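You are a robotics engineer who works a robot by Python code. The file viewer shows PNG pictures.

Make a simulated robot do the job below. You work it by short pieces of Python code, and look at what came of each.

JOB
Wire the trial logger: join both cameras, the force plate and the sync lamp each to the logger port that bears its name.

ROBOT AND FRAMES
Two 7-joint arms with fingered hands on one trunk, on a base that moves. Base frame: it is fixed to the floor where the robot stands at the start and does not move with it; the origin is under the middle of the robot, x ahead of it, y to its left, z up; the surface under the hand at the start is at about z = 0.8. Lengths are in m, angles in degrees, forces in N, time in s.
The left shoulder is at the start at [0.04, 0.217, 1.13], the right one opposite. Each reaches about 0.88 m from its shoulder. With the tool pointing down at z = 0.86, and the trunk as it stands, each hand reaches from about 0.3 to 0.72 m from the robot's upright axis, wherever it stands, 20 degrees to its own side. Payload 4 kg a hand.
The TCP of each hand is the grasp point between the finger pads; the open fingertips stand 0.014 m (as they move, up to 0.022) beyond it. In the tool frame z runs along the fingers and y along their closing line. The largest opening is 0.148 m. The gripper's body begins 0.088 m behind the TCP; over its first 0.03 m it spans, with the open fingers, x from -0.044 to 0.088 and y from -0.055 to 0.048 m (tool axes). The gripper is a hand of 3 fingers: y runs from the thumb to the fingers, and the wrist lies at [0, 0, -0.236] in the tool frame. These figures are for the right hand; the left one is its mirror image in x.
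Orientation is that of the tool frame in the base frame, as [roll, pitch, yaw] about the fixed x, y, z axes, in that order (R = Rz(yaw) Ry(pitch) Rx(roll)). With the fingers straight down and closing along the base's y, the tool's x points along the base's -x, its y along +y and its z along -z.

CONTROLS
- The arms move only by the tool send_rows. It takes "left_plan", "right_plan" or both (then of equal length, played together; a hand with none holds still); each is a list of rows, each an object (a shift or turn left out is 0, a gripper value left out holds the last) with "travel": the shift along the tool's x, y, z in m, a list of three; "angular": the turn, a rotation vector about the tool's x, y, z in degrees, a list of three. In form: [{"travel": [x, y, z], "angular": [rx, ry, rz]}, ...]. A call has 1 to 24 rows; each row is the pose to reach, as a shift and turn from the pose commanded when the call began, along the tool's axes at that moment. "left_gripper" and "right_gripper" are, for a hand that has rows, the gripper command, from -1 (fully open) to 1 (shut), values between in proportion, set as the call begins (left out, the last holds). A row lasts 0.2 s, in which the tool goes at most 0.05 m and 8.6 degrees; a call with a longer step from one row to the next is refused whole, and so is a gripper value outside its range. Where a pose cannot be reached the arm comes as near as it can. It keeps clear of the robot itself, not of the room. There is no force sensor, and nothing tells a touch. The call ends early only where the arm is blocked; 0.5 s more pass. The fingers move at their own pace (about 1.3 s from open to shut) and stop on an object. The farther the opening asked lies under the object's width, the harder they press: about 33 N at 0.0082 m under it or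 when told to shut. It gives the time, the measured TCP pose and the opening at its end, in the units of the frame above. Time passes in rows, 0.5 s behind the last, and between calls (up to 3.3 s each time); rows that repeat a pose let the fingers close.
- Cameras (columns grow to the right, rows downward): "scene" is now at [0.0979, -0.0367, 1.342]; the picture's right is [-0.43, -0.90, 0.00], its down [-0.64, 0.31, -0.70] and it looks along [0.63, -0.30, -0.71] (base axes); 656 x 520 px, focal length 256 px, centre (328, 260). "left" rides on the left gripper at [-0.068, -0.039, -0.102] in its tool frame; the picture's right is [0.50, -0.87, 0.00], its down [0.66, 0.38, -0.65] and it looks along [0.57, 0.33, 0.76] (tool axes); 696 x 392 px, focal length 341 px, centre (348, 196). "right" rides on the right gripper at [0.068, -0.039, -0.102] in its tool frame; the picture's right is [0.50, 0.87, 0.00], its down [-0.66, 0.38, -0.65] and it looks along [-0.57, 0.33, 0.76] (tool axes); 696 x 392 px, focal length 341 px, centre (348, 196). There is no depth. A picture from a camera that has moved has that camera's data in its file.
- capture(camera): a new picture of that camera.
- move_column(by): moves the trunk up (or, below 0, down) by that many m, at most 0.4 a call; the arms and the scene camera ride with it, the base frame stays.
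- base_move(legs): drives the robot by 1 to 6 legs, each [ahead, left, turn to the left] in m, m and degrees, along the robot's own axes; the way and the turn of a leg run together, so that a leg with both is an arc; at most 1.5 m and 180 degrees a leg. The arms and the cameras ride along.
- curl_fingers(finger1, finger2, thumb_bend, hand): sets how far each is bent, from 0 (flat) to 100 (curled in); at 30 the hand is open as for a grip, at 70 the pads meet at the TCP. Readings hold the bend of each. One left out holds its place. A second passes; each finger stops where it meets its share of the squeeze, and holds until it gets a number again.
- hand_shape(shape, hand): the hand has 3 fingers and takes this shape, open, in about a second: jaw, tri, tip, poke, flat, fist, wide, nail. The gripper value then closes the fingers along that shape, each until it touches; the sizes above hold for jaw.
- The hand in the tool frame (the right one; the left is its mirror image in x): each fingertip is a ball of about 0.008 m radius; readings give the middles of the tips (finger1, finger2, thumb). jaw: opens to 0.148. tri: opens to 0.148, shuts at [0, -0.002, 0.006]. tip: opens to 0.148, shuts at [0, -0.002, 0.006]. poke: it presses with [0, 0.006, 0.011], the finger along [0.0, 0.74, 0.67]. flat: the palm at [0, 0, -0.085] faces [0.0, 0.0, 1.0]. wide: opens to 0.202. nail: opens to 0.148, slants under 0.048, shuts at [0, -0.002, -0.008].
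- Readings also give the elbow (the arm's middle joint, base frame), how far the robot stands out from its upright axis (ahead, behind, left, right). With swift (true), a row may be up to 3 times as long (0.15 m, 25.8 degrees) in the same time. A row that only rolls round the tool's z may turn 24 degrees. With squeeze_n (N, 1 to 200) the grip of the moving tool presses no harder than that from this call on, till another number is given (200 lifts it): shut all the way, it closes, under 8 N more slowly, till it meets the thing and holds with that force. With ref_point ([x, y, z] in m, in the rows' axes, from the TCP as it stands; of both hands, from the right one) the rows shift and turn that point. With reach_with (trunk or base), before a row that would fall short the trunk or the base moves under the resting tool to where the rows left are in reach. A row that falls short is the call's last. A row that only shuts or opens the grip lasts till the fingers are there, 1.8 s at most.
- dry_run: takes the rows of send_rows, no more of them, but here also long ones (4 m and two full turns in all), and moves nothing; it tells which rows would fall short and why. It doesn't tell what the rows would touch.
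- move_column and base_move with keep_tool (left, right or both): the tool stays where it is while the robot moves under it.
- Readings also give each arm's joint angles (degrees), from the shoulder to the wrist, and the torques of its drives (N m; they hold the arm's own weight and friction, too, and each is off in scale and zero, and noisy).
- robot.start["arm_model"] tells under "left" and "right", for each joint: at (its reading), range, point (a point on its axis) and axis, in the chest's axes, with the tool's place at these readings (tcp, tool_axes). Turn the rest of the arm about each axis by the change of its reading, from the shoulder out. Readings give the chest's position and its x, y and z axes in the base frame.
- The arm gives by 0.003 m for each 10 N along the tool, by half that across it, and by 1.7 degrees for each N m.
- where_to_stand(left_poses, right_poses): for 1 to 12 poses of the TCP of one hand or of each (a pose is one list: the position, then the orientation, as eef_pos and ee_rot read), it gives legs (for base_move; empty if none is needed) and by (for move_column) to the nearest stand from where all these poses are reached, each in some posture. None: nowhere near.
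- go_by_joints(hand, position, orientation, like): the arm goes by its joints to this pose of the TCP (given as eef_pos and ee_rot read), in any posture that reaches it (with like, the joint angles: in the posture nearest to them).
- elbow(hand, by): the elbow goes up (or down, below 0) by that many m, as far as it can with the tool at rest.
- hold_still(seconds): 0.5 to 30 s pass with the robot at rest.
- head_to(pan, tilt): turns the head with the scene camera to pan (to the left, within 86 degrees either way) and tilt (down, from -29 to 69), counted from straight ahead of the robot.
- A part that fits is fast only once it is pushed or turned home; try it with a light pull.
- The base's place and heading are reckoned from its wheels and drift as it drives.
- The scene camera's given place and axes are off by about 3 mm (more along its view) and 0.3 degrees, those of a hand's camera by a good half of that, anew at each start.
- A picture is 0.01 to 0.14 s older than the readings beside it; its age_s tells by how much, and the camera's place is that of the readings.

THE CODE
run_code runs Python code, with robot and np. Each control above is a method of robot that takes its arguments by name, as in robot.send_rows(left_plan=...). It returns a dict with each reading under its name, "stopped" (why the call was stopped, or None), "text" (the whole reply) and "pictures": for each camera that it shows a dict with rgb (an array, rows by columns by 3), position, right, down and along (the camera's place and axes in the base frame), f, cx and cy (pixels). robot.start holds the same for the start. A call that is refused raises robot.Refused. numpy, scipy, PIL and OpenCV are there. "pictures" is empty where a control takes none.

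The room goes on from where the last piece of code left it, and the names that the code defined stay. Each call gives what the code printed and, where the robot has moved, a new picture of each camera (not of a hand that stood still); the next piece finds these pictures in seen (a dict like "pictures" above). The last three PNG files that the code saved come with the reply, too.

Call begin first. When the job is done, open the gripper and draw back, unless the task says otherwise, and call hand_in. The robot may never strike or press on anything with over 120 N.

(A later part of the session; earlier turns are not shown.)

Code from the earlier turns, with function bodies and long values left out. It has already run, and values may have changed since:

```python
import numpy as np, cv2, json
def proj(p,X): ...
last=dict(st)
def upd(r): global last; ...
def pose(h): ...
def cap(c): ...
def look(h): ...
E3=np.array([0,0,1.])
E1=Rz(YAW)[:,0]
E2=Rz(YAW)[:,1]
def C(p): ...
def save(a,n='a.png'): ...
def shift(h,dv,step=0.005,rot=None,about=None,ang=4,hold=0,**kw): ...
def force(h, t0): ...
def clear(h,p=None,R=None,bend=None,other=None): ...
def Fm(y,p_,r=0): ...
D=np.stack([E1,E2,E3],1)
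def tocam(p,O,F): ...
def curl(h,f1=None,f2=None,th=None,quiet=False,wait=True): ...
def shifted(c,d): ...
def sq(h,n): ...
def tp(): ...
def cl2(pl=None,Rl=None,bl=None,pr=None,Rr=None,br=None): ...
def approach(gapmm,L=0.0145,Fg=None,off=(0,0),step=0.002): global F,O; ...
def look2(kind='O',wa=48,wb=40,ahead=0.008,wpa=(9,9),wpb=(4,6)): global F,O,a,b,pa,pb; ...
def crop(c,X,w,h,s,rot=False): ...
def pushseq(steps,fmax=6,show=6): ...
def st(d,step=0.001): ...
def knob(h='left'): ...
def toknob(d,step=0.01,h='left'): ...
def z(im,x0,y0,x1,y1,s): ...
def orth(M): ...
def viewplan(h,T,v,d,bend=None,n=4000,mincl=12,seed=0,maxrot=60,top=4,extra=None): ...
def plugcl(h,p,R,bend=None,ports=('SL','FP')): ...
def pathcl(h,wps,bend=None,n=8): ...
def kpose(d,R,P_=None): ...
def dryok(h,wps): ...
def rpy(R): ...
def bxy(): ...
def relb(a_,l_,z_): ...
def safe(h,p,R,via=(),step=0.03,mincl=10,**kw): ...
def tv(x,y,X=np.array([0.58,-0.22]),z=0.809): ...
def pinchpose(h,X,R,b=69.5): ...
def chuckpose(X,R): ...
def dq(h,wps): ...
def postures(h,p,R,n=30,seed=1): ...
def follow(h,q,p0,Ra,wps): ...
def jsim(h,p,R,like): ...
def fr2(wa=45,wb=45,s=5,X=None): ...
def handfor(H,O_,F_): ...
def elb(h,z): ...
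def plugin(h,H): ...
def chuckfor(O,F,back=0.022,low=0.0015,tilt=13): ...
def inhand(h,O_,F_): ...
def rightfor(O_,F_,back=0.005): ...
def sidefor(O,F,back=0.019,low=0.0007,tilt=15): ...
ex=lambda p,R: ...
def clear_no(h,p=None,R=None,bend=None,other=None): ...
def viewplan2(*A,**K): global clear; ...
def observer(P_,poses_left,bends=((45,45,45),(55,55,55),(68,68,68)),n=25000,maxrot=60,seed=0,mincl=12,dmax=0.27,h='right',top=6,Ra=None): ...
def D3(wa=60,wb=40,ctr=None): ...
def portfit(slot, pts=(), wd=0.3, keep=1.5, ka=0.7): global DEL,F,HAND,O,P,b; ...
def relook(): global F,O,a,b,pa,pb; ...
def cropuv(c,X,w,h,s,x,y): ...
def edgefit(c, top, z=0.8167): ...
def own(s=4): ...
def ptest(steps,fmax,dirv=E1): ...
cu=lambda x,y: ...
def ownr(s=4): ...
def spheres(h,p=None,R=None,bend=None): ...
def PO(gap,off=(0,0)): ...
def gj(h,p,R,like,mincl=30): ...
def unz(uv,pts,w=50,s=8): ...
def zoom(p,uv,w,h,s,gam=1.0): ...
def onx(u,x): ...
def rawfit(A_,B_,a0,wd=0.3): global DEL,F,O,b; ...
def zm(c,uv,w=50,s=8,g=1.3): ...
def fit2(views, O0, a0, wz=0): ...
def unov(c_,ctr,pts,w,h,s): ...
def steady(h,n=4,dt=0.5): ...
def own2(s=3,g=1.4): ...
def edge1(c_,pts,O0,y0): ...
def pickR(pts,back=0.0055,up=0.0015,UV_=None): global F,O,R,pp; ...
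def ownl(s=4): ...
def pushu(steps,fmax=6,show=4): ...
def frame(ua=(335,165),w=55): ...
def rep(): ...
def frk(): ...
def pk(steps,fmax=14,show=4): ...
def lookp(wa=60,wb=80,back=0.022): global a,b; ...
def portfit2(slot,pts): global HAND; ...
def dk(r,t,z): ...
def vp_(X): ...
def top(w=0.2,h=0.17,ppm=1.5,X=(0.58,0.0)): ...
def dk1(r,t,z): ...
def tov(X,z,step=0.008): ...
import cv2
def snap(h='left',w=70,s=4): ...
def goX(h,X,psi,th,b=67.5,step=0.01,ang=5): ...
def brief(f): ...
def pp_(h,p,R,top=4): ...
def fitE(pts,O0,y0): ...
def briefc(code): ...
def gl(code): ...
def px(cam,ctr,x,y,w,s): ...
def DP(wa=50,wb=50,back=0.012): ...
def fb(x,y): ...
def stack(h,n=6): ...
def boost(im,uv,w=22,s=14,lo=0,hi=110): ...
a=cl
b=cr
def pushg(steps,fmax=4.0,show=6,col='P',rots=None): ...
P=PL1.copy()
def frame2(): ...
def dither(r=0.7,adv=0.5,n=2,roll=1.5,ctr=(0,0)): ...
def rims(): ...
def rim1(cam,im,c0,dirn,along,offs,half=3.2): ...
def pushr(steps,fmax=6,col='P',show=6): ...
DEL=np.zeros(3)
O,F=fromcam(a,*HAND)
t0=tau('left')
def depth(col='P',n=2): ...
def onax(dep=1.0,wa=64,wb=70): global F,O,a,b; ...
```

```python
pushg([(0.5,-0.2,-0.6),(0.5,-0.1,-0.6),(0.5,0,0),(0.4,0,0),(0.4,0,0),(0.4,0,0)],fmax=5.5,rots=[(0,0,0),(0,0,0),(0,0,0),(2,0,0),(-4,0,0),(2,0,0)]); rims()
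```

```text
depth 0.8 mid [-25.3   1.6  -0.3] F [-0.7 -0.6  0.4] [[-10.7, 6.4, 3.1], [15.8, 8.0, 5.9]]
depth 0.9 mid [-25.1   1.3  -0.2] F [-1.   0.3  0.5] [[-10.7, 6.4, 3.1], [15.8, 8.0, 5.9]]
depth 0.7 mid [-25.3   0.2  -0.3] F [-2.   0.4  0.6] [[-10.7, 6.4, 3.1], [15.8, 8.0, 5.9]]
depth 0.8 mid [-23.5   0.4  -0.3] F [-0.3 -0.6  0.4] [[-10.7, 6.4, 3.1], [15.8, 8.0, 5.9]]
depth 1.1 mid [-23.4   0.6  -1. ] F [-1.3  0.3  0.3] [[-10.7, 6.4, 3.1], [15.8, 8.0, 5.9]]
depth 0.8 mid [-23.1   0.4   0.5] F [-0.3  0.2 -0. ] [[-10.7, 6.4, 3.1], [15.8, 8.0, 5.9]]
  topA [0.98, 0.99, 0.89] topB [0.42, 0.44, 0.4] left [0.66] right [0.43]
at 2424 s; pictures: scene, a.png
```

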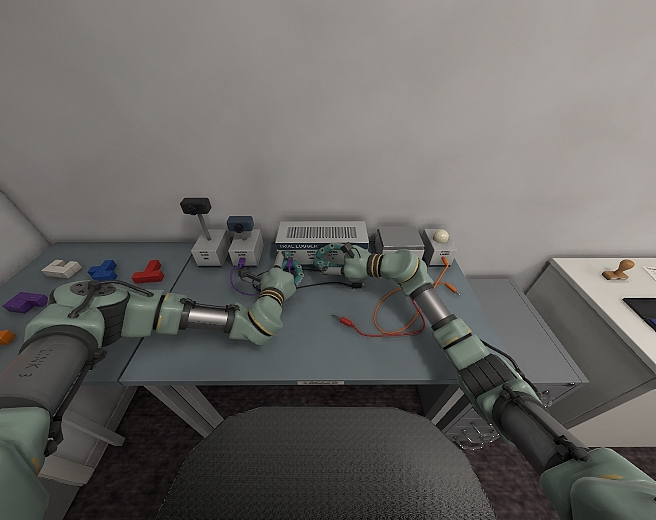

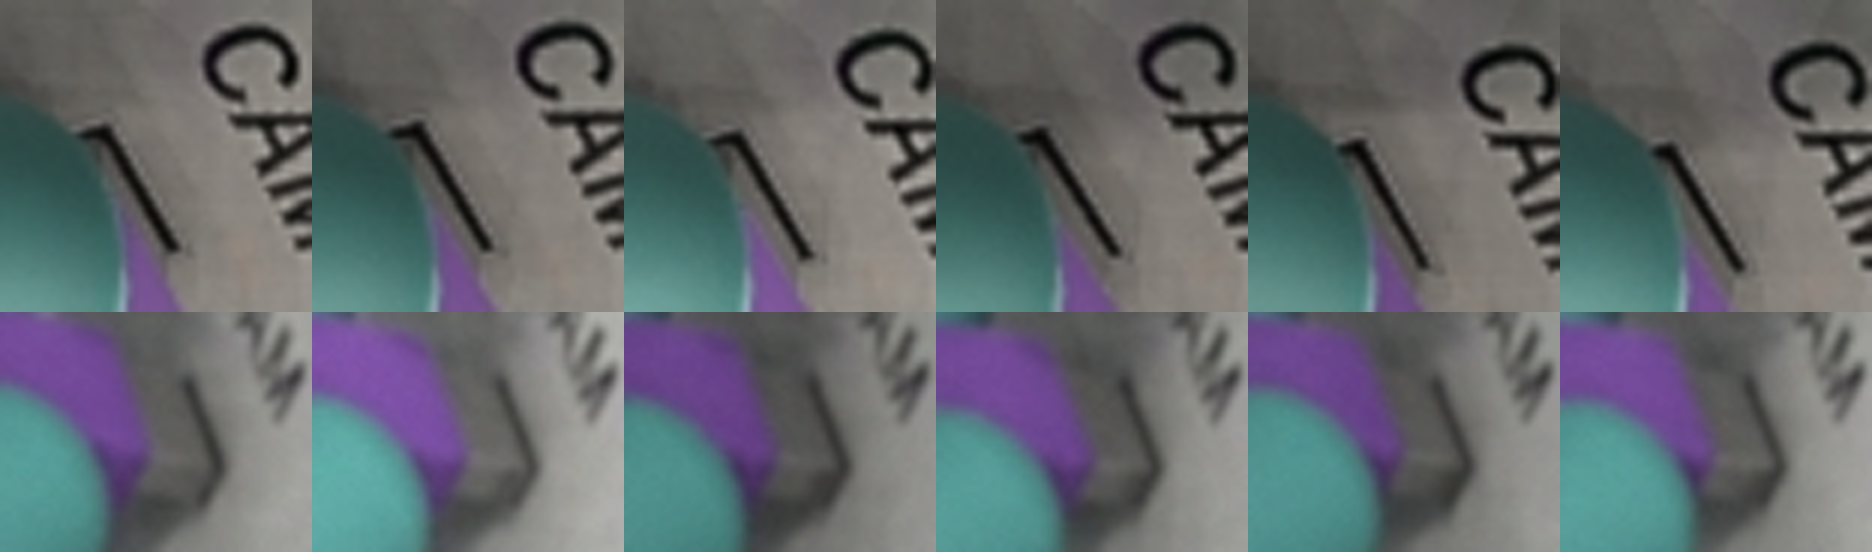

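```python
ims=[frame2()]
for n_ in (14,20):
    sq('left',n_); upd(robot.hold_still(seconds=1.0))
    print(n_,last['left_bend'],np.round(np.array(last['left_fingertips'])*1000,1).tolist(),'depth',depth(),'F',np.round(force('left',t0),1)); rims()
    ims.append(frame2())
save(np.hstack(ims),'b.png'); onax(1.0)
```

```text
14 [66.0, 66.0, 63.0] [[-15.9, 4.3, 5.5], [13.7, 8.4, 6.0], [0.3, -20.6, 5.7]] depth -0.2 F [-1.1  0.   0.6]
  topA [0.63, 0.97, 1.27] topB [0.34, 0.51, 0.65] left [0.7] right [0.44]
20 [66.0, 65.0, 63.0] [[-15.9, 4.3, 5.5], [13.7, 8.4, 6.0], [0.3, -20.6, 5.7]] depth -0.1 F [-0.4 -0.5  0.2]
  topA [0.62, 1.05, 1.31] topB [0.33, 0.47, 0.64] left [0.66] right [0.45]
at 2429 s; pictures: scene, b.png, a.png
```

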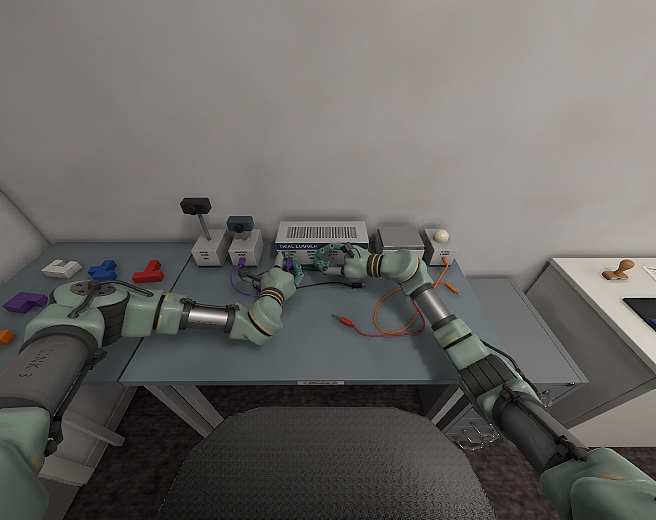

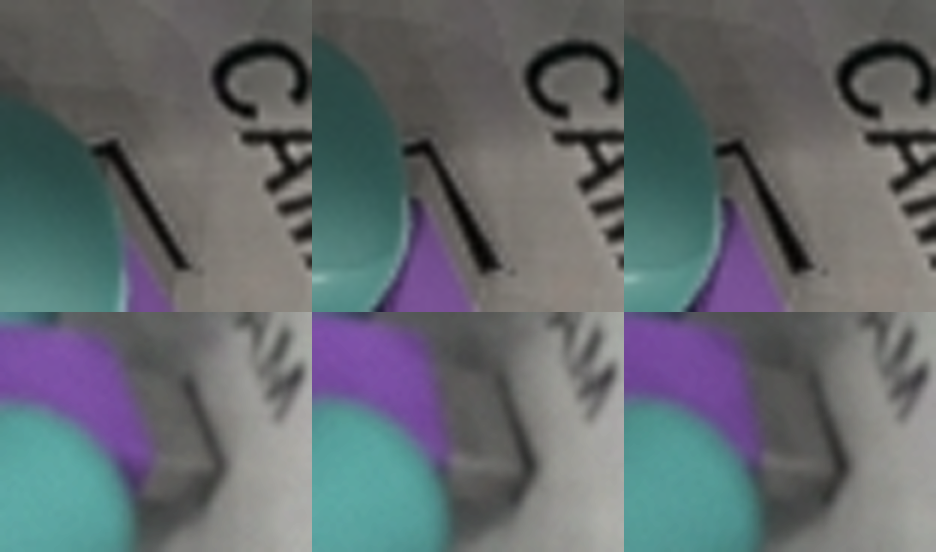

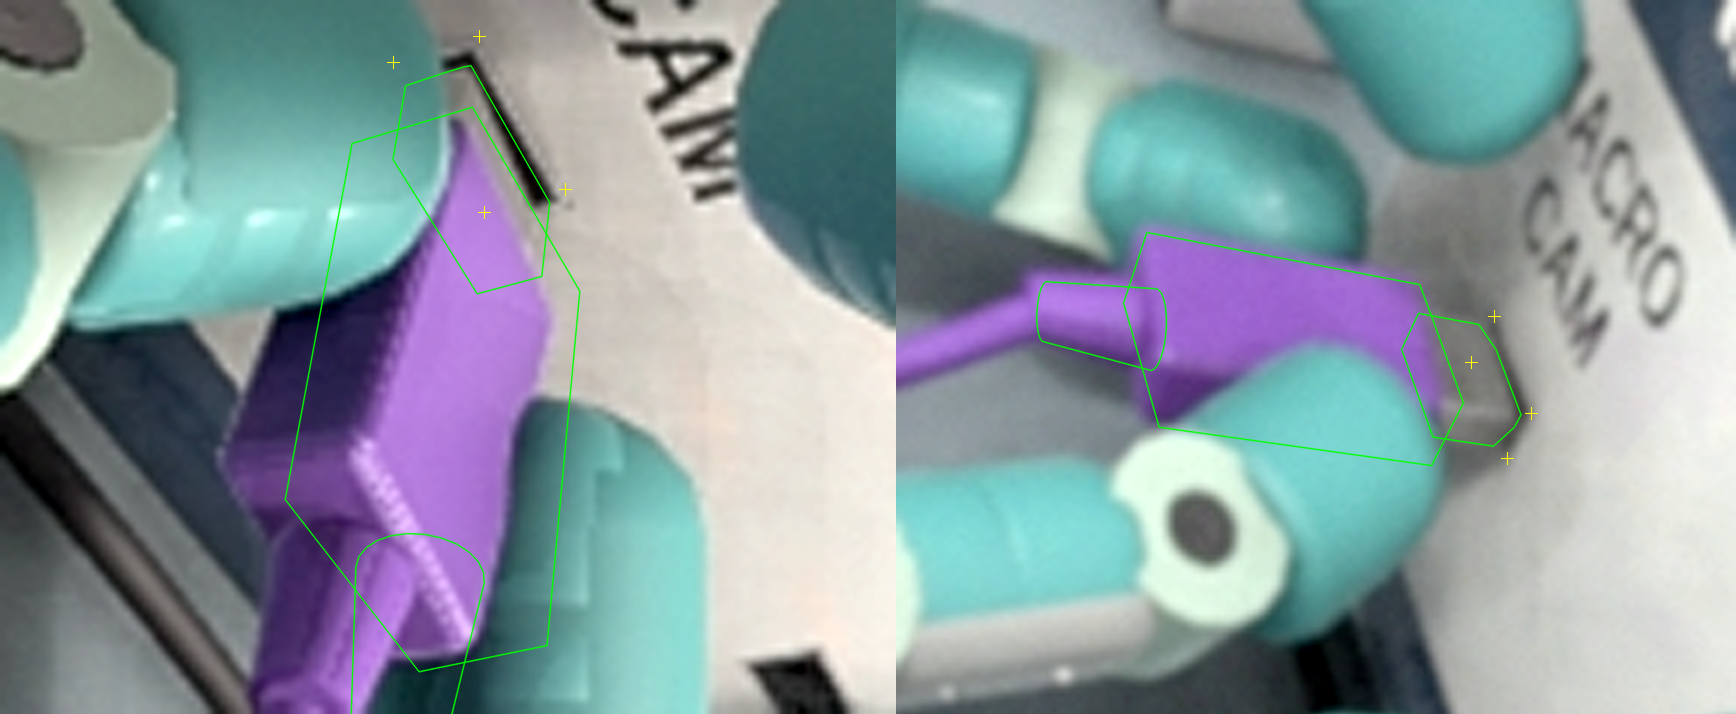

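```python
pushg([(0.4,0,0),(0.4,0,0)],fmax=6,rots=[(-2.8,1.0,2.3),(-2.8,1.0,2.3)]); rims()
import shutil; shutil.copy('a.png','b.png'); onax(1.0)
```

```text
depth 0.1 mid [-20.1   3.2   1.8] F [-0.9  0.1  0.2] [[-15.9, 4.3, 5.5], [13.5, 6.7, 5.7]]
depth 1.6 mid [-21.3   2.    1.7] F [ 0.8 -0.3 -0.2] [[-13.9, 3.7, 5.0], [14.2, 6.8, 5.8]]
  topA [0.25, 0.04, 0.13] topB [0.39, 0.4, 0.36] left [0.01] right [0.94]
at 2432 s; pictures: scene, left, b.png, a.png
```

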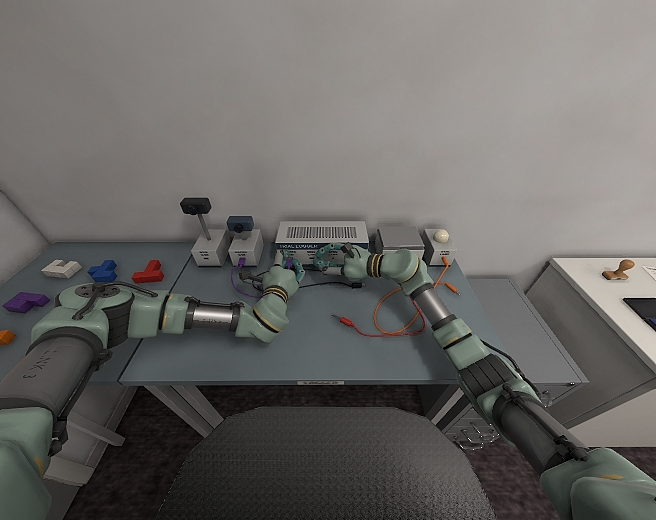

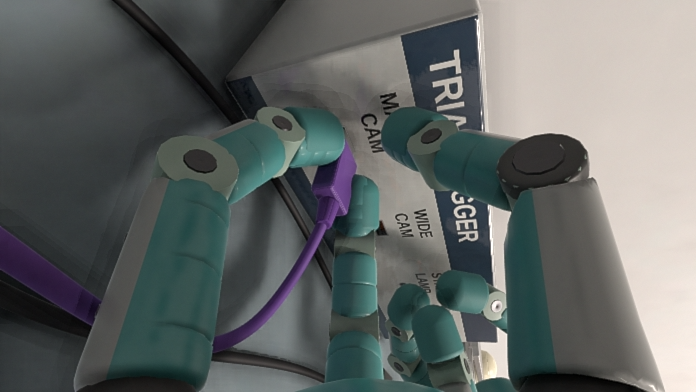

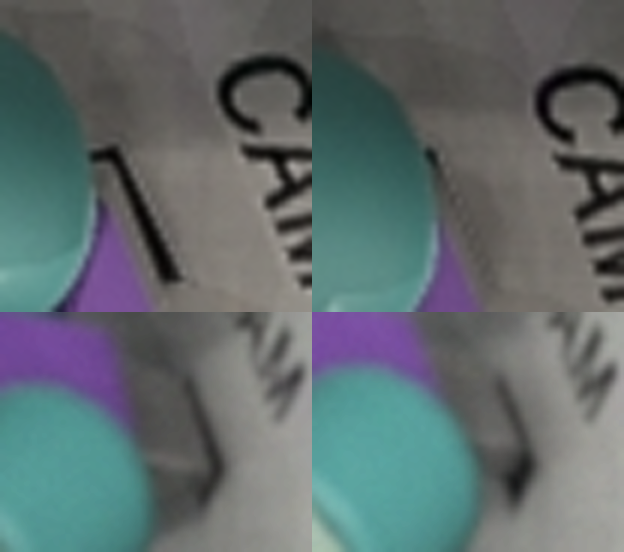

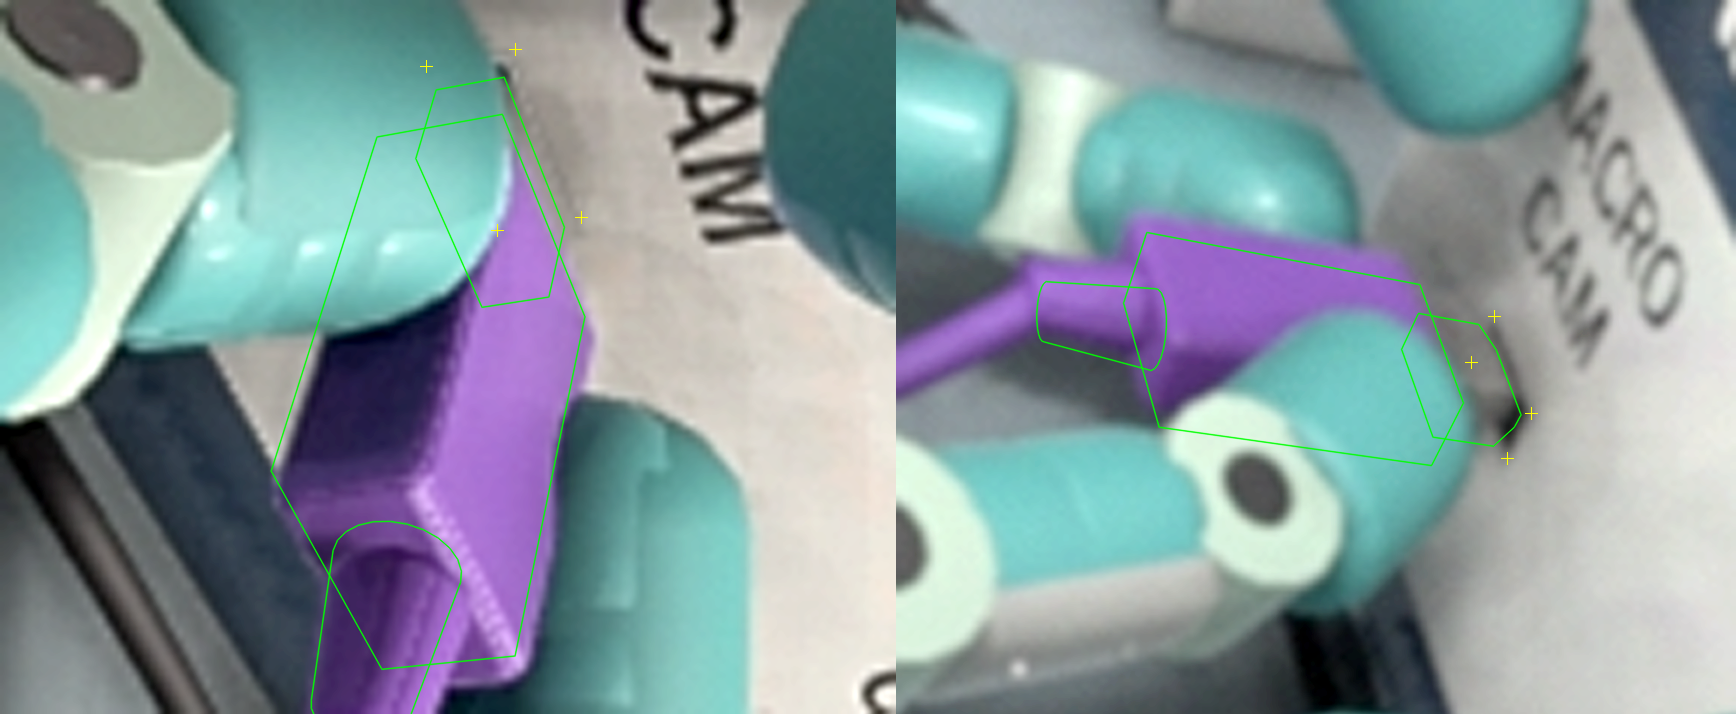

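```python
pushr([(0.0,-0.6,-0.7),(0.8,0,0),(0.8,0,0)],fmax=6)
```

```text
depth 1.2 F [ 1.2  0.1 -0.1] [[-13.9, 3.7, 5.0], [14.2, 6.8, 5.8]]
  topA [0.79, 0.78, 0.82] topB [0.64, 0.63, 0.48] left [0.63] right [0.77]
depth 0.7 F [-0.8  0.3  0.2] [[-13.9, 3.7, 5.0], [14.2, 6.8, 5.8]]
  topA [1.18, 1.06, 1.09] topB [0.45, 0.48, 0.39] left [0.03] right [0.43]
depth 0.9 F [-3.3  0.4  1.2] [[-13.9, 3.7, 5.0], [14.2, 6.8, 5.8]]
  topA [0.58, 0.92, 0.8] topB [0.41, 0.38, 0.32] left [0.0] right [0.46]
at 2436 s; pictures: scene, a.png
```

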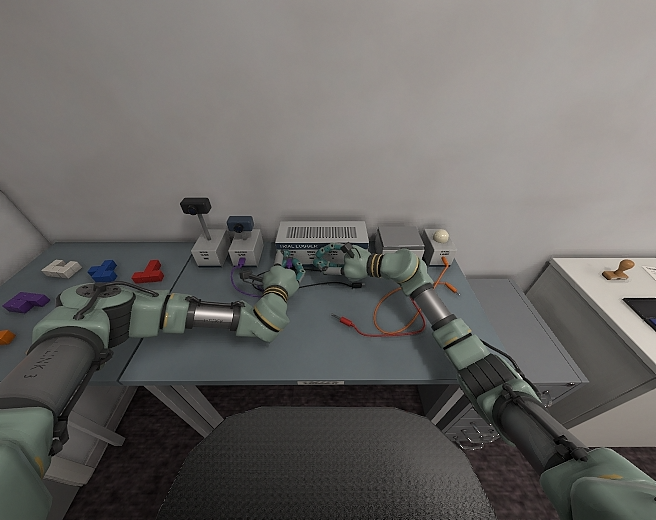

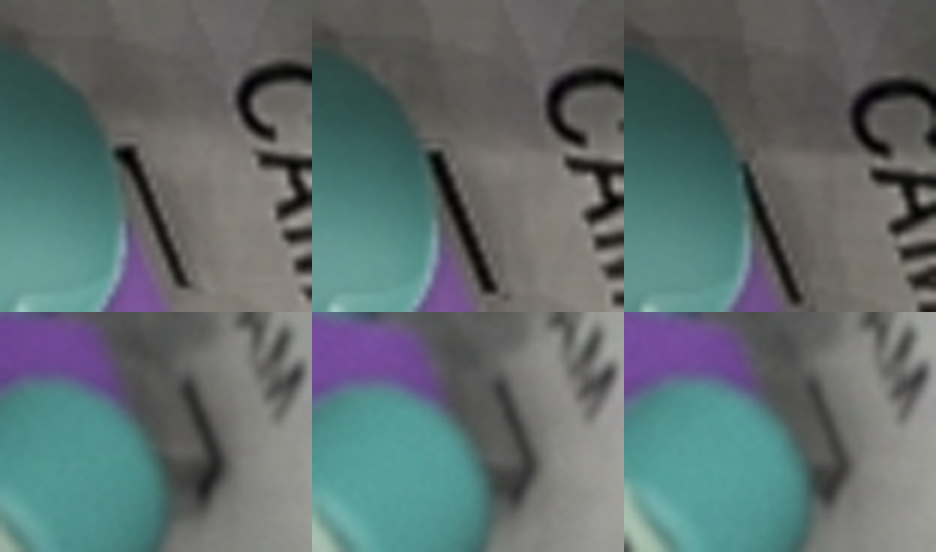

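```python
GY=(3,4.5,6)
def depth(col='P',n=2):
    im=np.mean([cap('right')['rgb'].astype(np.float32) for _ in range(n)],0)
    gs=np.arange(-1.0,-20,-0.05)
    vals=[]
    for y_ in GY:
        U=np.array([proj(b,P+E1*g_*1e-3+E2*y_*1e-3+E3*0.0037) for g_ in gs])-0.5
        s_=cv2.remap(im,U[:,0].astype(np.float32)[None],U[:,1].astype(np.float32)[None],cv2.INTER_LINEAR)[0]
        m_=(s_[:,2]+s_[:,0])/2-s_[:,1] if col=='P' else -s_.mean(1)
        lo=np.median(m_[0:30]); hi=np.percentile(m_,90)
        k_=20+np.argmax(m_[20:]>(hi+lo)/2)
        vals.append(gs[k_])
    return round(float(np.median(vals))+9.5,1)
print(depth())
pushg([(0.8,0,0),(0.8,0,0),(0.8,0,0)],fmax=10); rims()
```

```text
1.0
depth 1.0 mid [-18.7   0.5   1.6] F [-2.5  0.5  0.5] [[-13.9, 3.7, 5.0], [14.2, 6.8, 5.8]]
depth 1.2 mid [-18.1   0.4   1.9] F [-2.1  0.2  0.5] [[-13.9, 3.7, 5.0], [14.2, 6.8, 5.8]]
depth 1.2 mid [-17.2   1.    1.7] F [-2.7  0.7  0.6] [[-13.9, 3.7, 5.0], [14.2, 6.8, 5.8]]
  topA [0.55, 0.9, 0.67] topB [0.36, 0.31, 0.23] left [-0.01] right [0.36]
at 2438 s; pictures: scene, a.png
```

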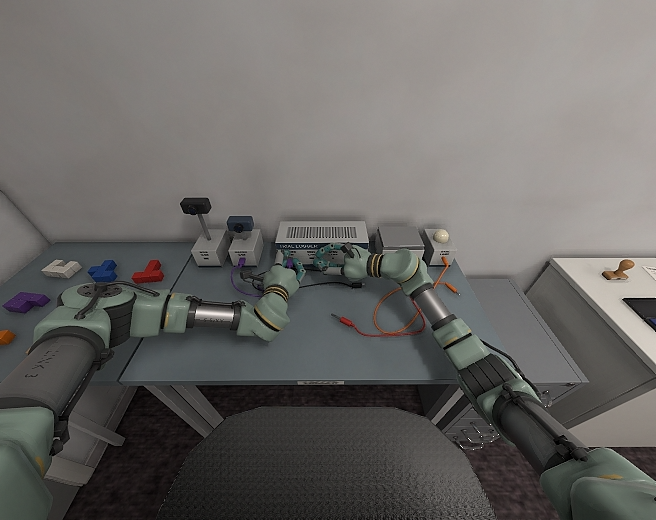

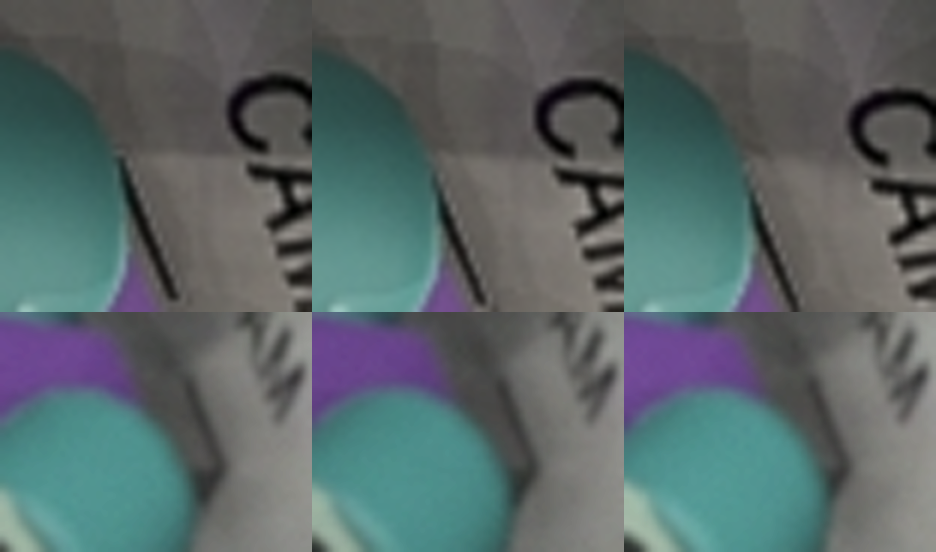

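```python
ims=[frame2()]
for n_ in (67.3,68.3):
    curl('left',n_,n_)
    print('depth',depth(),'F',np.round(force('left',t0),1)); rims()
    ims.append(frame2())
save(np.hstack(ims),'b.png'); onax(1.0)
```

```text
bend [66.0, 65.0, 63.0] tips [[-11.0, 8.4, 7.1], [14.0, 8.0, 8.3], [0.3, -20.6, 5.7]]
depth 0.6 F [-0.9 -0.1  0.1]
  topA [1.71, 1.13, 0.4] topB [0.76, 0.44, 0.26] left [1.09] right [0.18]
bend [66.0, 65.0, 63.0] tips [[-11.9, 10.2, 6.0], [14.2, 7.4, 6.9], [0.3, -20.6, 5.7]]
depth 0.6 F [-1.6 -0.1  1. ]
  topA [1.67, 1.12, 0.2] topB [0.84, 0.44, 0.21] left [1.66] right [0.03]
at 2443 s; pictures: scene, left, b.png, a.png
```

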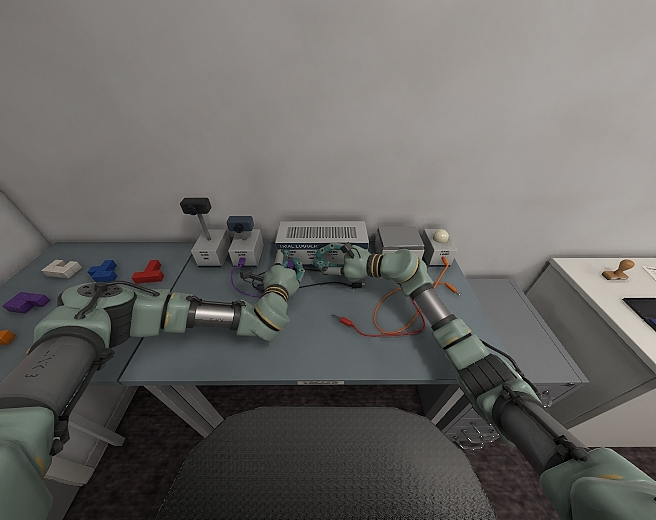

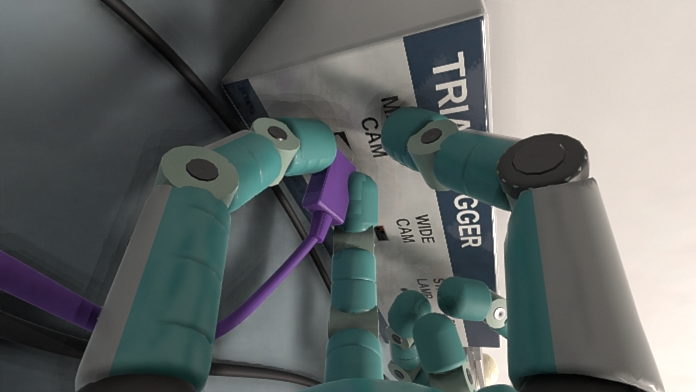

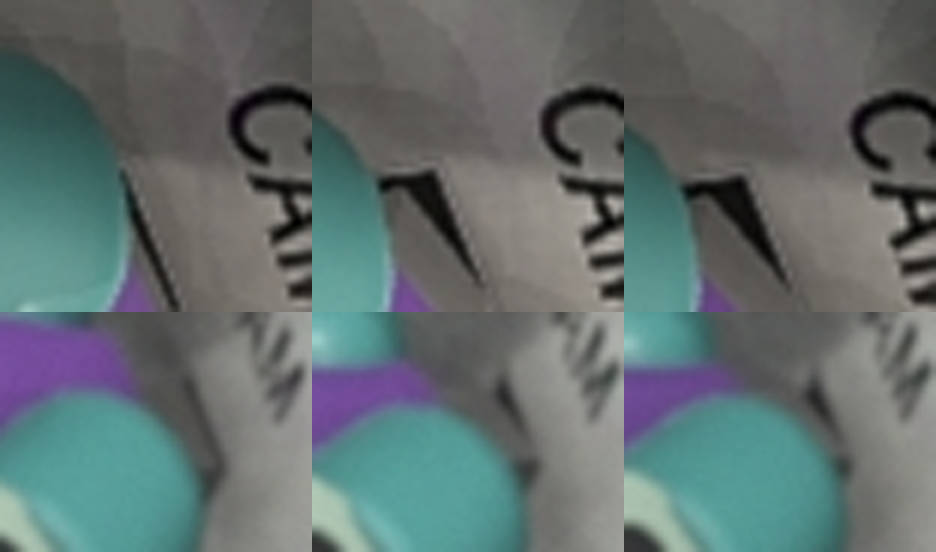

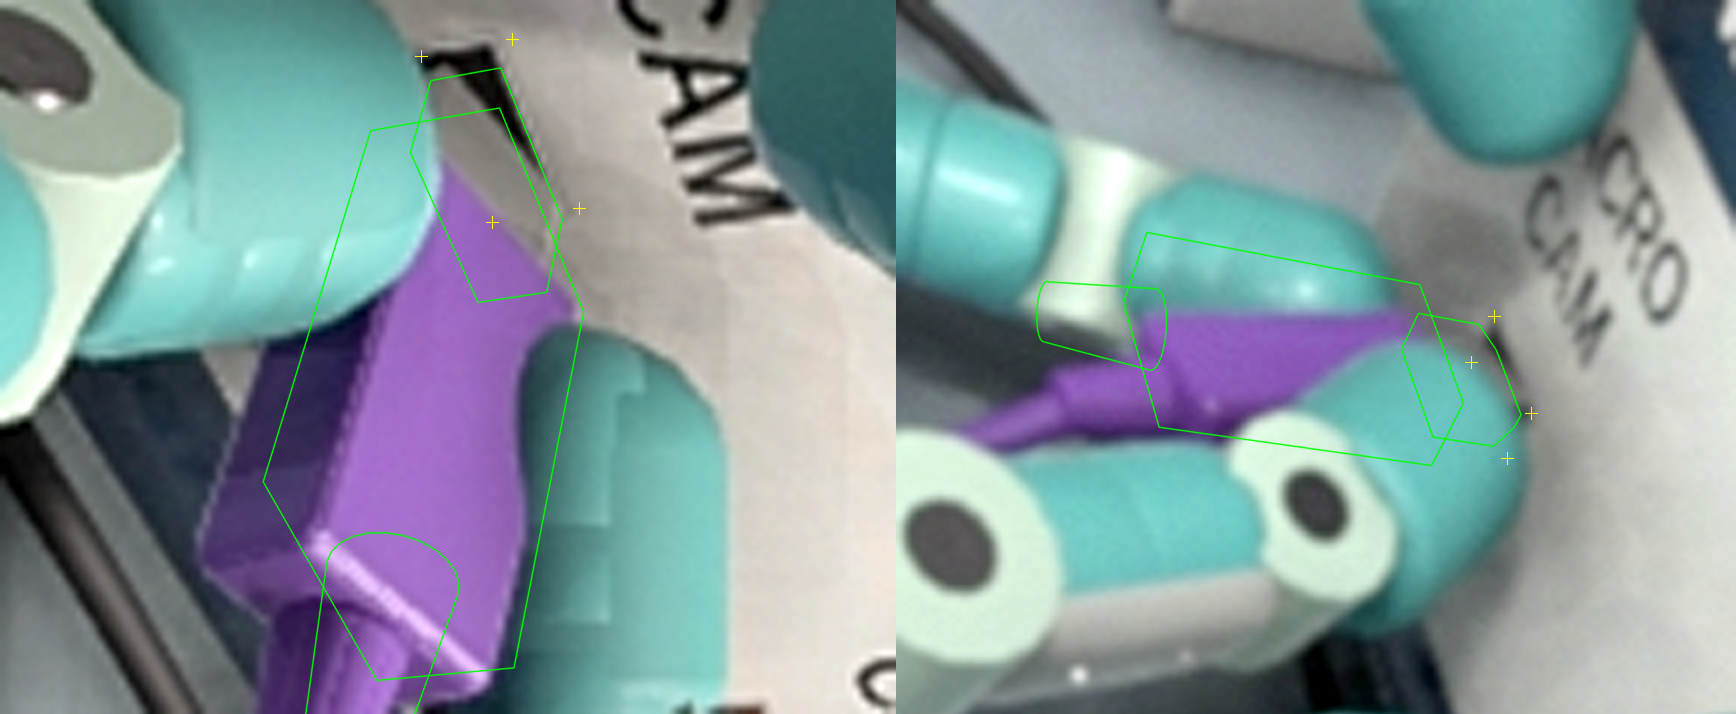

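```python
shift('left',-E1*0.007,step=0.002,hold=1); relook(); print(np.round(np.array(last['left_fingertips'])*1000,1).tolist())
O=P-E1*0.016; F=D.copy(); DP(72,84,0.024)
```

```text
tip rel port [3.5 2.6 0.3] [ 4.7 -1.4 -5.3]
[[-12.2, 10.7, 6.9], [13.1, 6.0, 6.7], [0.3, -20.6, 5.7]]
at 2445 s; pictures: scene, left, a.png
```

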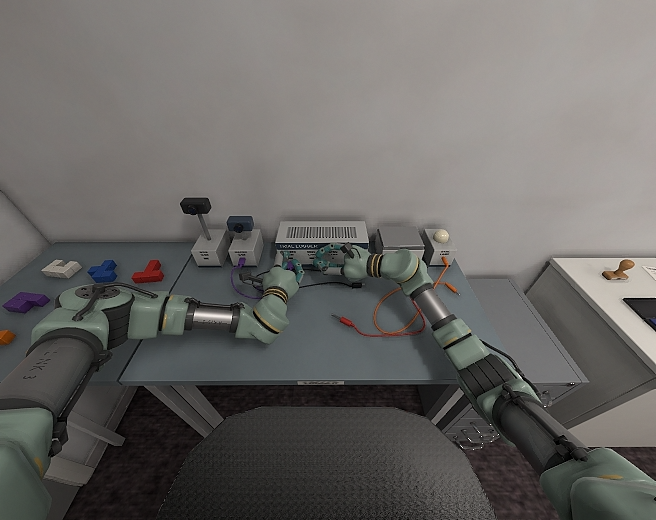

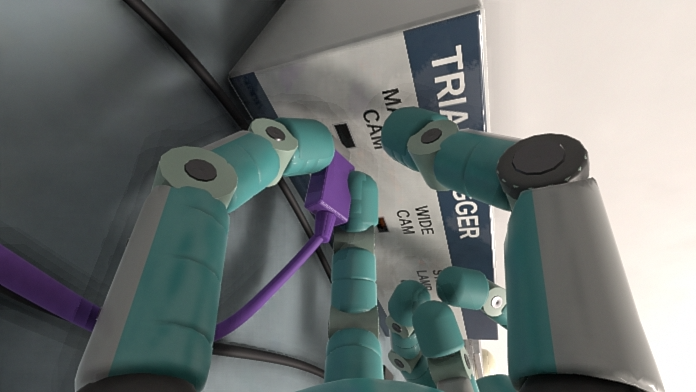

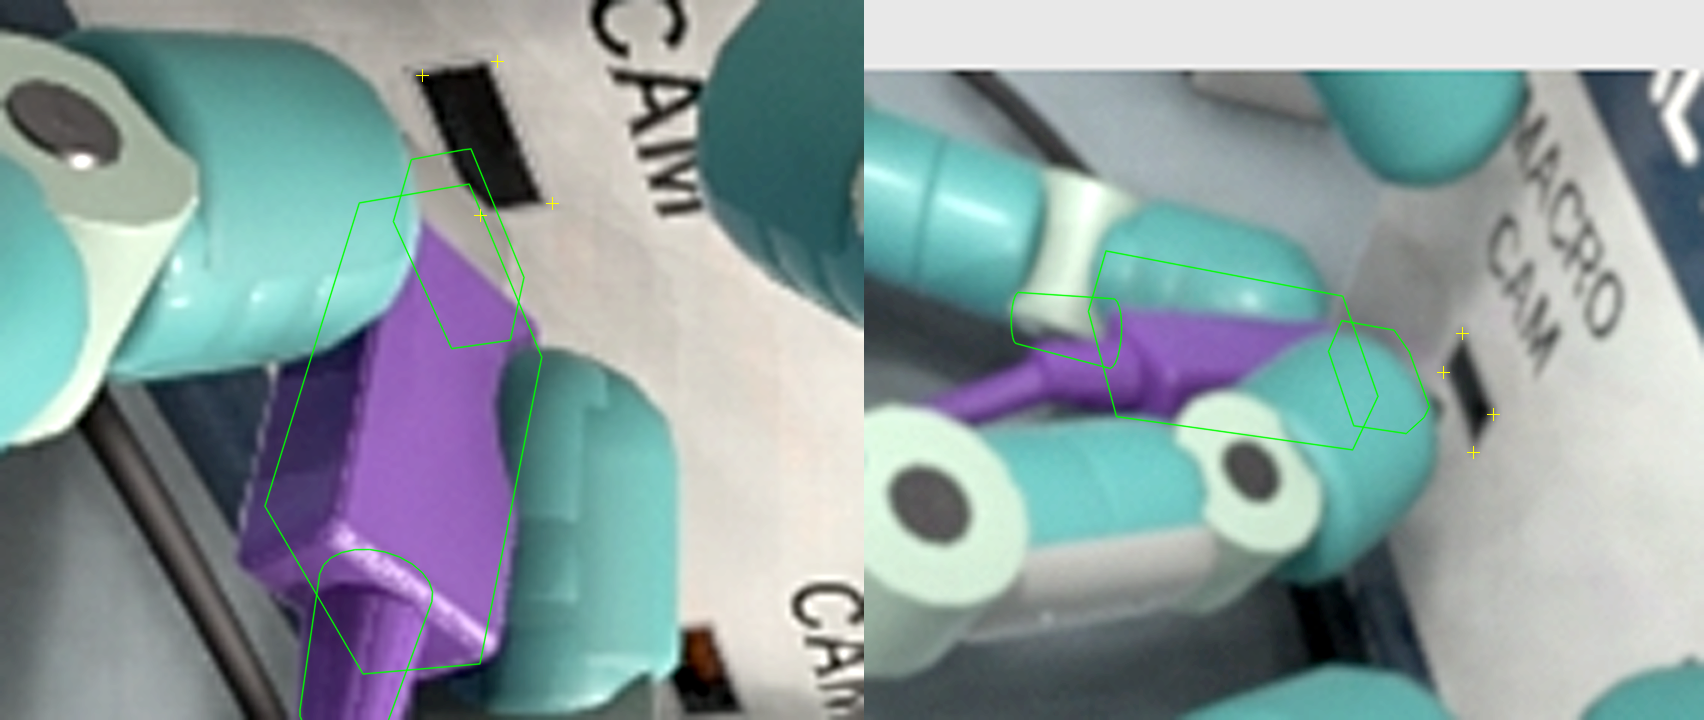

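```python
HAND=tocam(a,O,Fm(0,5,-18))
portfit([(488,63,(1,1)),(416,70,(1,-1)),(543,202,(-1,1)),(1460,337,(1,1)),(1491,413,(-1,1)),(1476,443,(-1,-1)),(1447,372,(1,-1))],
        [(338,533,(-27.8,7.5,3.5)),(497,643,(-27.8,-7.5,3.5)),(238,560,(-27.8,7.5,-3.5)),(538,330,(-0.2,-7.5,3.5)),(420,220,(-0.2,7.5,3.5)),(1115,308,(-27.8,7.5,3.5)),(1172,375,(-27.8,-7.5,3.5)),(1045,372,(-38,0,0))],keep=20,ka=60)
DP(72,84,0.024)
brief(clear); brief(cl2)
p_,R_=pose('left'); print('hand',np.round((p_-P)@D*1000,1),'z axis',np.round(R_[:,2]@D,3),'x axis',np.round(R_[:,0]@D,3))
```

```text
res [ 0.2 -0.9 -0.7  0.5  0.5  0.4  0.6 -1.   0.6 -0.  -0.5  1.5 -0.7 -0.3 -5.5 -5.9 -6.5  1.  -2.8 -5.6  2.7  2.   1.  -4.6  2.2  1.2 -2.4 -0.3  0.  -1. ] 
d [-3.2  2.   0.9] dP [-3.1  2.3  0.7] dO [-0.  -0.1  0.1] ypr [  0.   5. -18.] tip rel port [-4.  -2.4  0.2]
clear (h, p=None, R=None, bend=None, other=None)
  spheres ('h', 'p') ('R', 'bend') (4) ->S np .stack E1 E2 E3 build_list 1 (2) ->D build_map ->out
  S None None build_slic 2 build_tupl [] S None None build_slic 3 build_tupl [] - .min (0) 0.802 - out 'desk' ->None
  build_list ->ds
  boxes (0) get_iter for_iter unpack_seq ->('n', 'o') ->('lo', 'hi')
  S None None build_slic None 3 build_slic build_tupl [] o - D @ ->X np .linalg .norm np .maximum np .maximum ('lo', 'X') - ('X', 'hi') - (2) 0 (2) 1 ('axis',) (2) S None None build_slic 3 build_tupl [] - ->('dd', 'ds') .append dd .min (0) n build_tupl (1) jump_backw
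  end_for
  min ds (1) 0 [] out min ds (1) 1 [] ->None
  other pop_jump_i spheres h 'right' == pop_jump_i 'left' jump_forwa 'right' (1) jump_forwa other ->T_
  np .linalg .norm S None None build_slic None None 3 build_slic build_tupl [] T_ None None None build_slic None 3 build_slic build_tupl [] - 2 ('axis',) (2) S None None build_slic None 3 build_tupl [] - T_ None None None build_slic 3 build_tupl [] - .min (0) out 'other' ->None
  out .items (0) get_iter k v build_map get_iter for_iter unpack_seq ->k ->v k int round v 1000.0 * (1) (1) map_add jump_backw end_for ->v ->k return_val ->v ->k reraise
cl2 (pl=None, Rl=None, bl=None, pr=None, Rr=None, br=None)
  spheres 'left' ('pl', 'Rl') bl (4) ->S spheres 'right' ('pr', 'Rr') br (4) ->('T', 'T') None None build_slic None 3 build_slic build_tupl [] DEL += ->None
  np .linalg .norm S None None build_slic None None 3 build_slic build_tupl [] T None None None build_slic None 3 build_slic build_tupl [] - 2 ('axis',) (2) S None None build_slic None 3 build_tupl [] - T None None None build_slic 3 build_tupl [] - ->d np .unravel_index d .argmin (0) d .shape (2) unpack_seq ->('i', 'j') round d .min (0) 1000.0 * 1 (2) int i (1) int j (1) build_tupl return_val
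hand [-25.   -0.1   7.1] z axis [ 0.981 -0.065 -0.182] x axis [-0.026 -0.977  0.21 ]
at 2445 s; pictures: a.png
```

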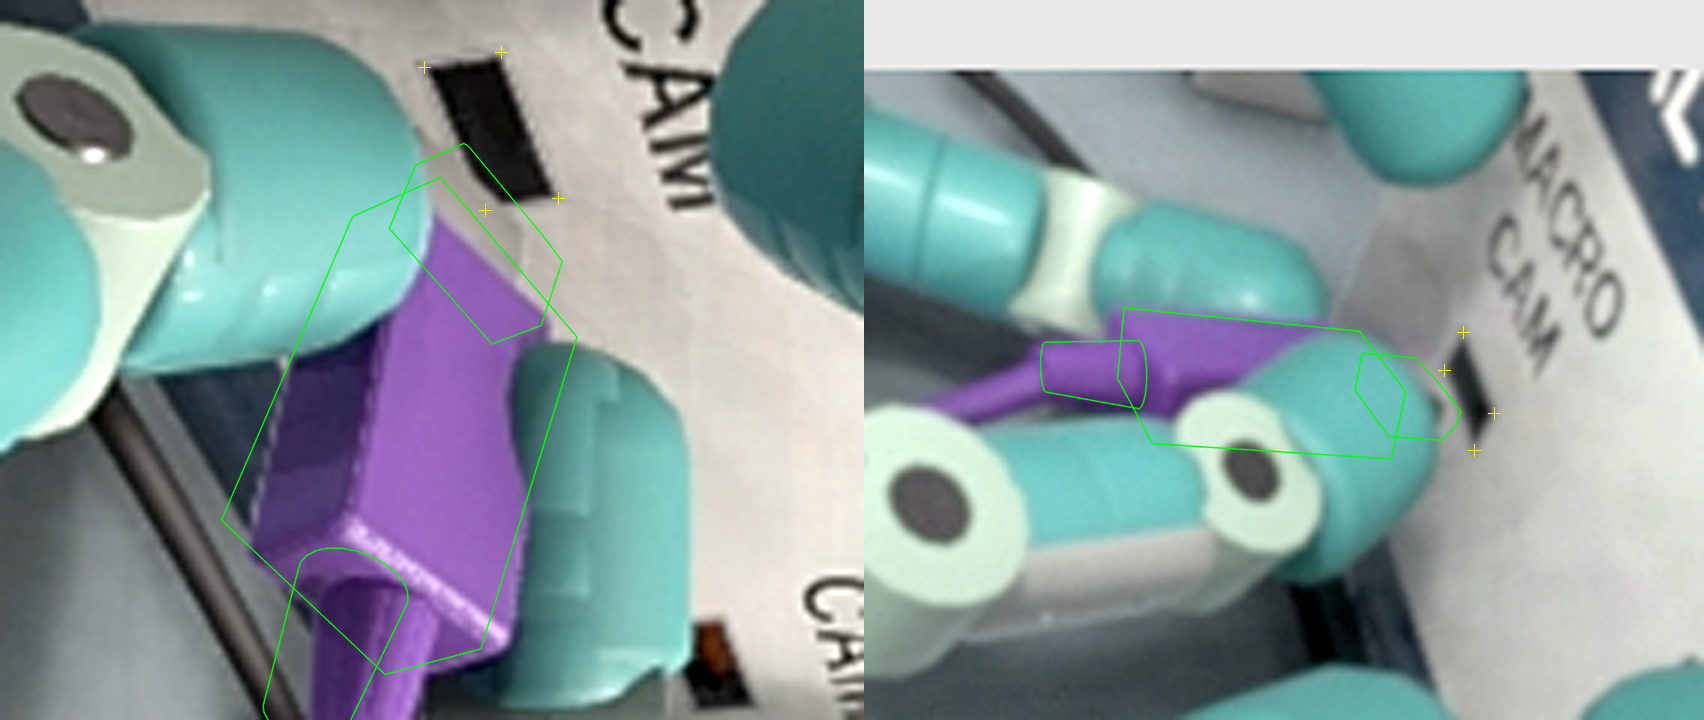

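```python
d_=np.array([-3.2,2.0,0.9])*1e-3
DEL=DEL-d_; b=shifted(b,-d_); P=P-D@np.array([-3.1,2.3,0.7])*1e-3
O=P-E1*0.016; F=D.copy(); DP(72,84,0.024)
HAND=tocam(a,O,Fm(0,5,-18))
portfit([(488,63,(1,1)),(416,70,(1,-1)),(543,202,(-1,1)),(1460,337,(1,1)),(1491,413,(-1,1)),(1476,443,(-1,-1)),(1447,372,(1,-1))],
        [(338,533,(-27.8,7.5,3.5)),(497,643,(-27.8,-7.5,3.5)),(238,560,(-27.8,7.5,-3.5)),(538,330,(-0.2,-7.5,3.5)),(420,220,(-0.2,7.5,3.5)),(1115,308,(-27.8,7.5,3.5)),(1172,375,(-27.8,-7.5,3.5)),(1045,372,(-38,0,0))],keep=0.02,ka=0.01,wd=0.6)
DP(72,84,0.024)
```

```text
res [-0.1 -0.4 -0.5  0.8  0.   0.   0.7 -1.1  0.8 -0.2 -0.3  1.2 -0.5 -0.5 -0.3 -0.6 -1.2  1.6  2.7  0.1  0.8  0.7 -1.5 -2.3  0.5  1.3 -1.  -0.1 -0.  -0.5] 
d [-0.1 -1.  -0.1] dP [ 0.7 -0.3 -0.9] dO [ 2.3 -2.2 -2.1] ypr [  5.3   0.9 -19. ] tip rel port [-5.4 -1.1 -1. ]
at 2445 s; pictures: a.png
```

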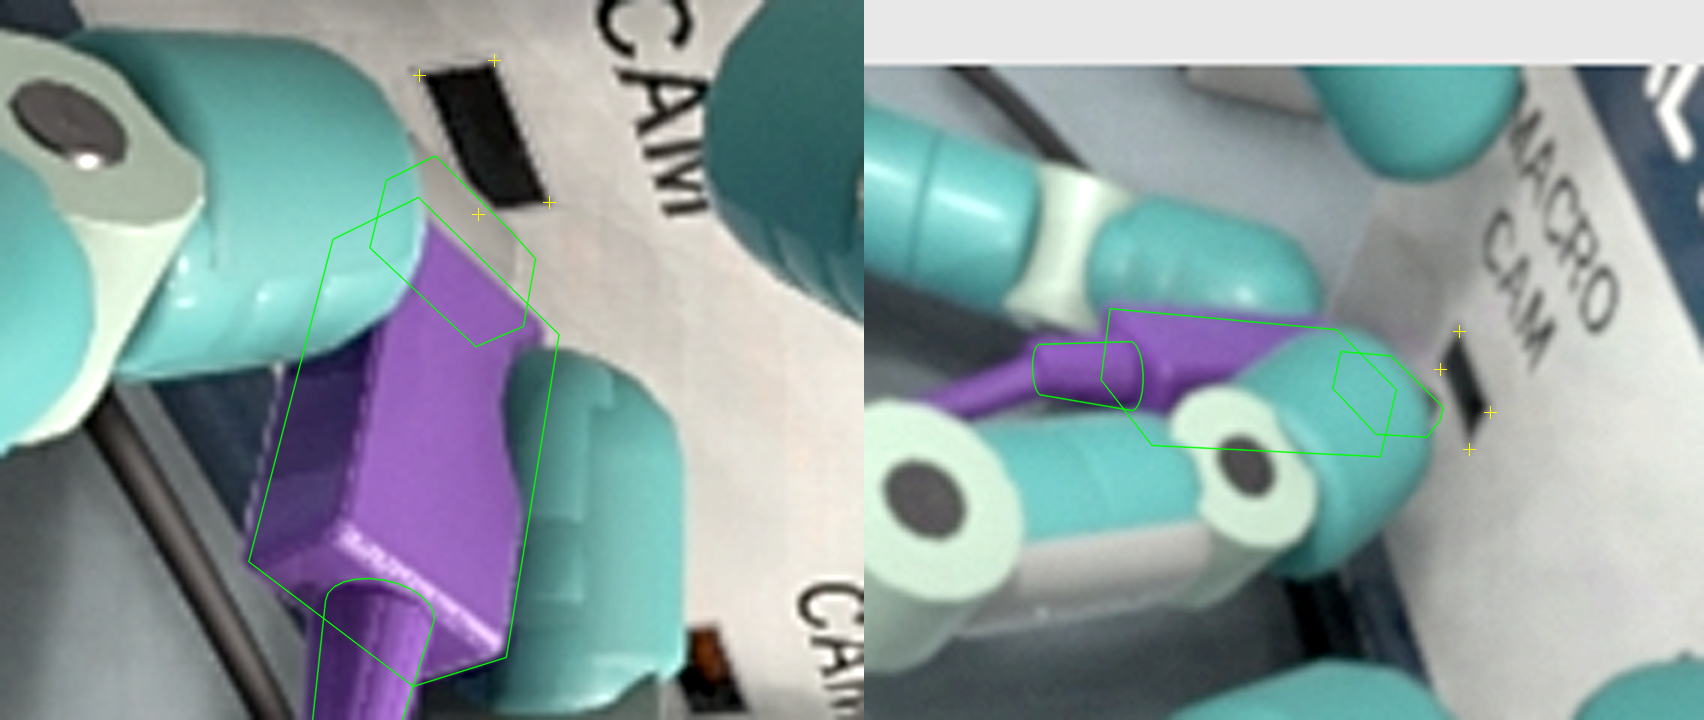

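```python
HL=inhand('left',O,F)
pt_,Rt_=handfor(HL,P-E1*(0.0095+0.005),D)
print(clear('left',pt_,Rt_),cl2(pt_,Rt_), np.round(Rt_[:,2]@D,3),np.round(Rt_[:,0]@D,3))
pt_,Rt_=handfor(HL,P-E1*(0.0095-0.004),D)
print(clear('left',pt_,Rt_),cl2(pt_,Rt_))
approach(5,L=0.0095,Fg=D); relook(); print(np.round(np.array(last['left_fingertips'])*1000,1).tolist()); DP(72,84,0.024)
```

```text
{'desk': 22, 'L1': 7, 'other': 45} (np.float64(43.6), 17, 35) [ 0.968 -0.083 -0.237] [-0.113 -0.987 -0.116]
{'desk': 22, 'L1': -2, 'other': 43} (np.float64(41.7), 16, 35)
move [-0.1  1.   1. ] [18.9  1.8 -5.1]
tip rel port [-4.4 -0.8 -0.6] [ 0.3  0.1 -0.1]
[[-12.2, 10.7, 6.9], [13.1, 6.0, 6.7], [0.3, -20.6, 5.7]]
at 2448 s; pictures: scene, left, a.png
```

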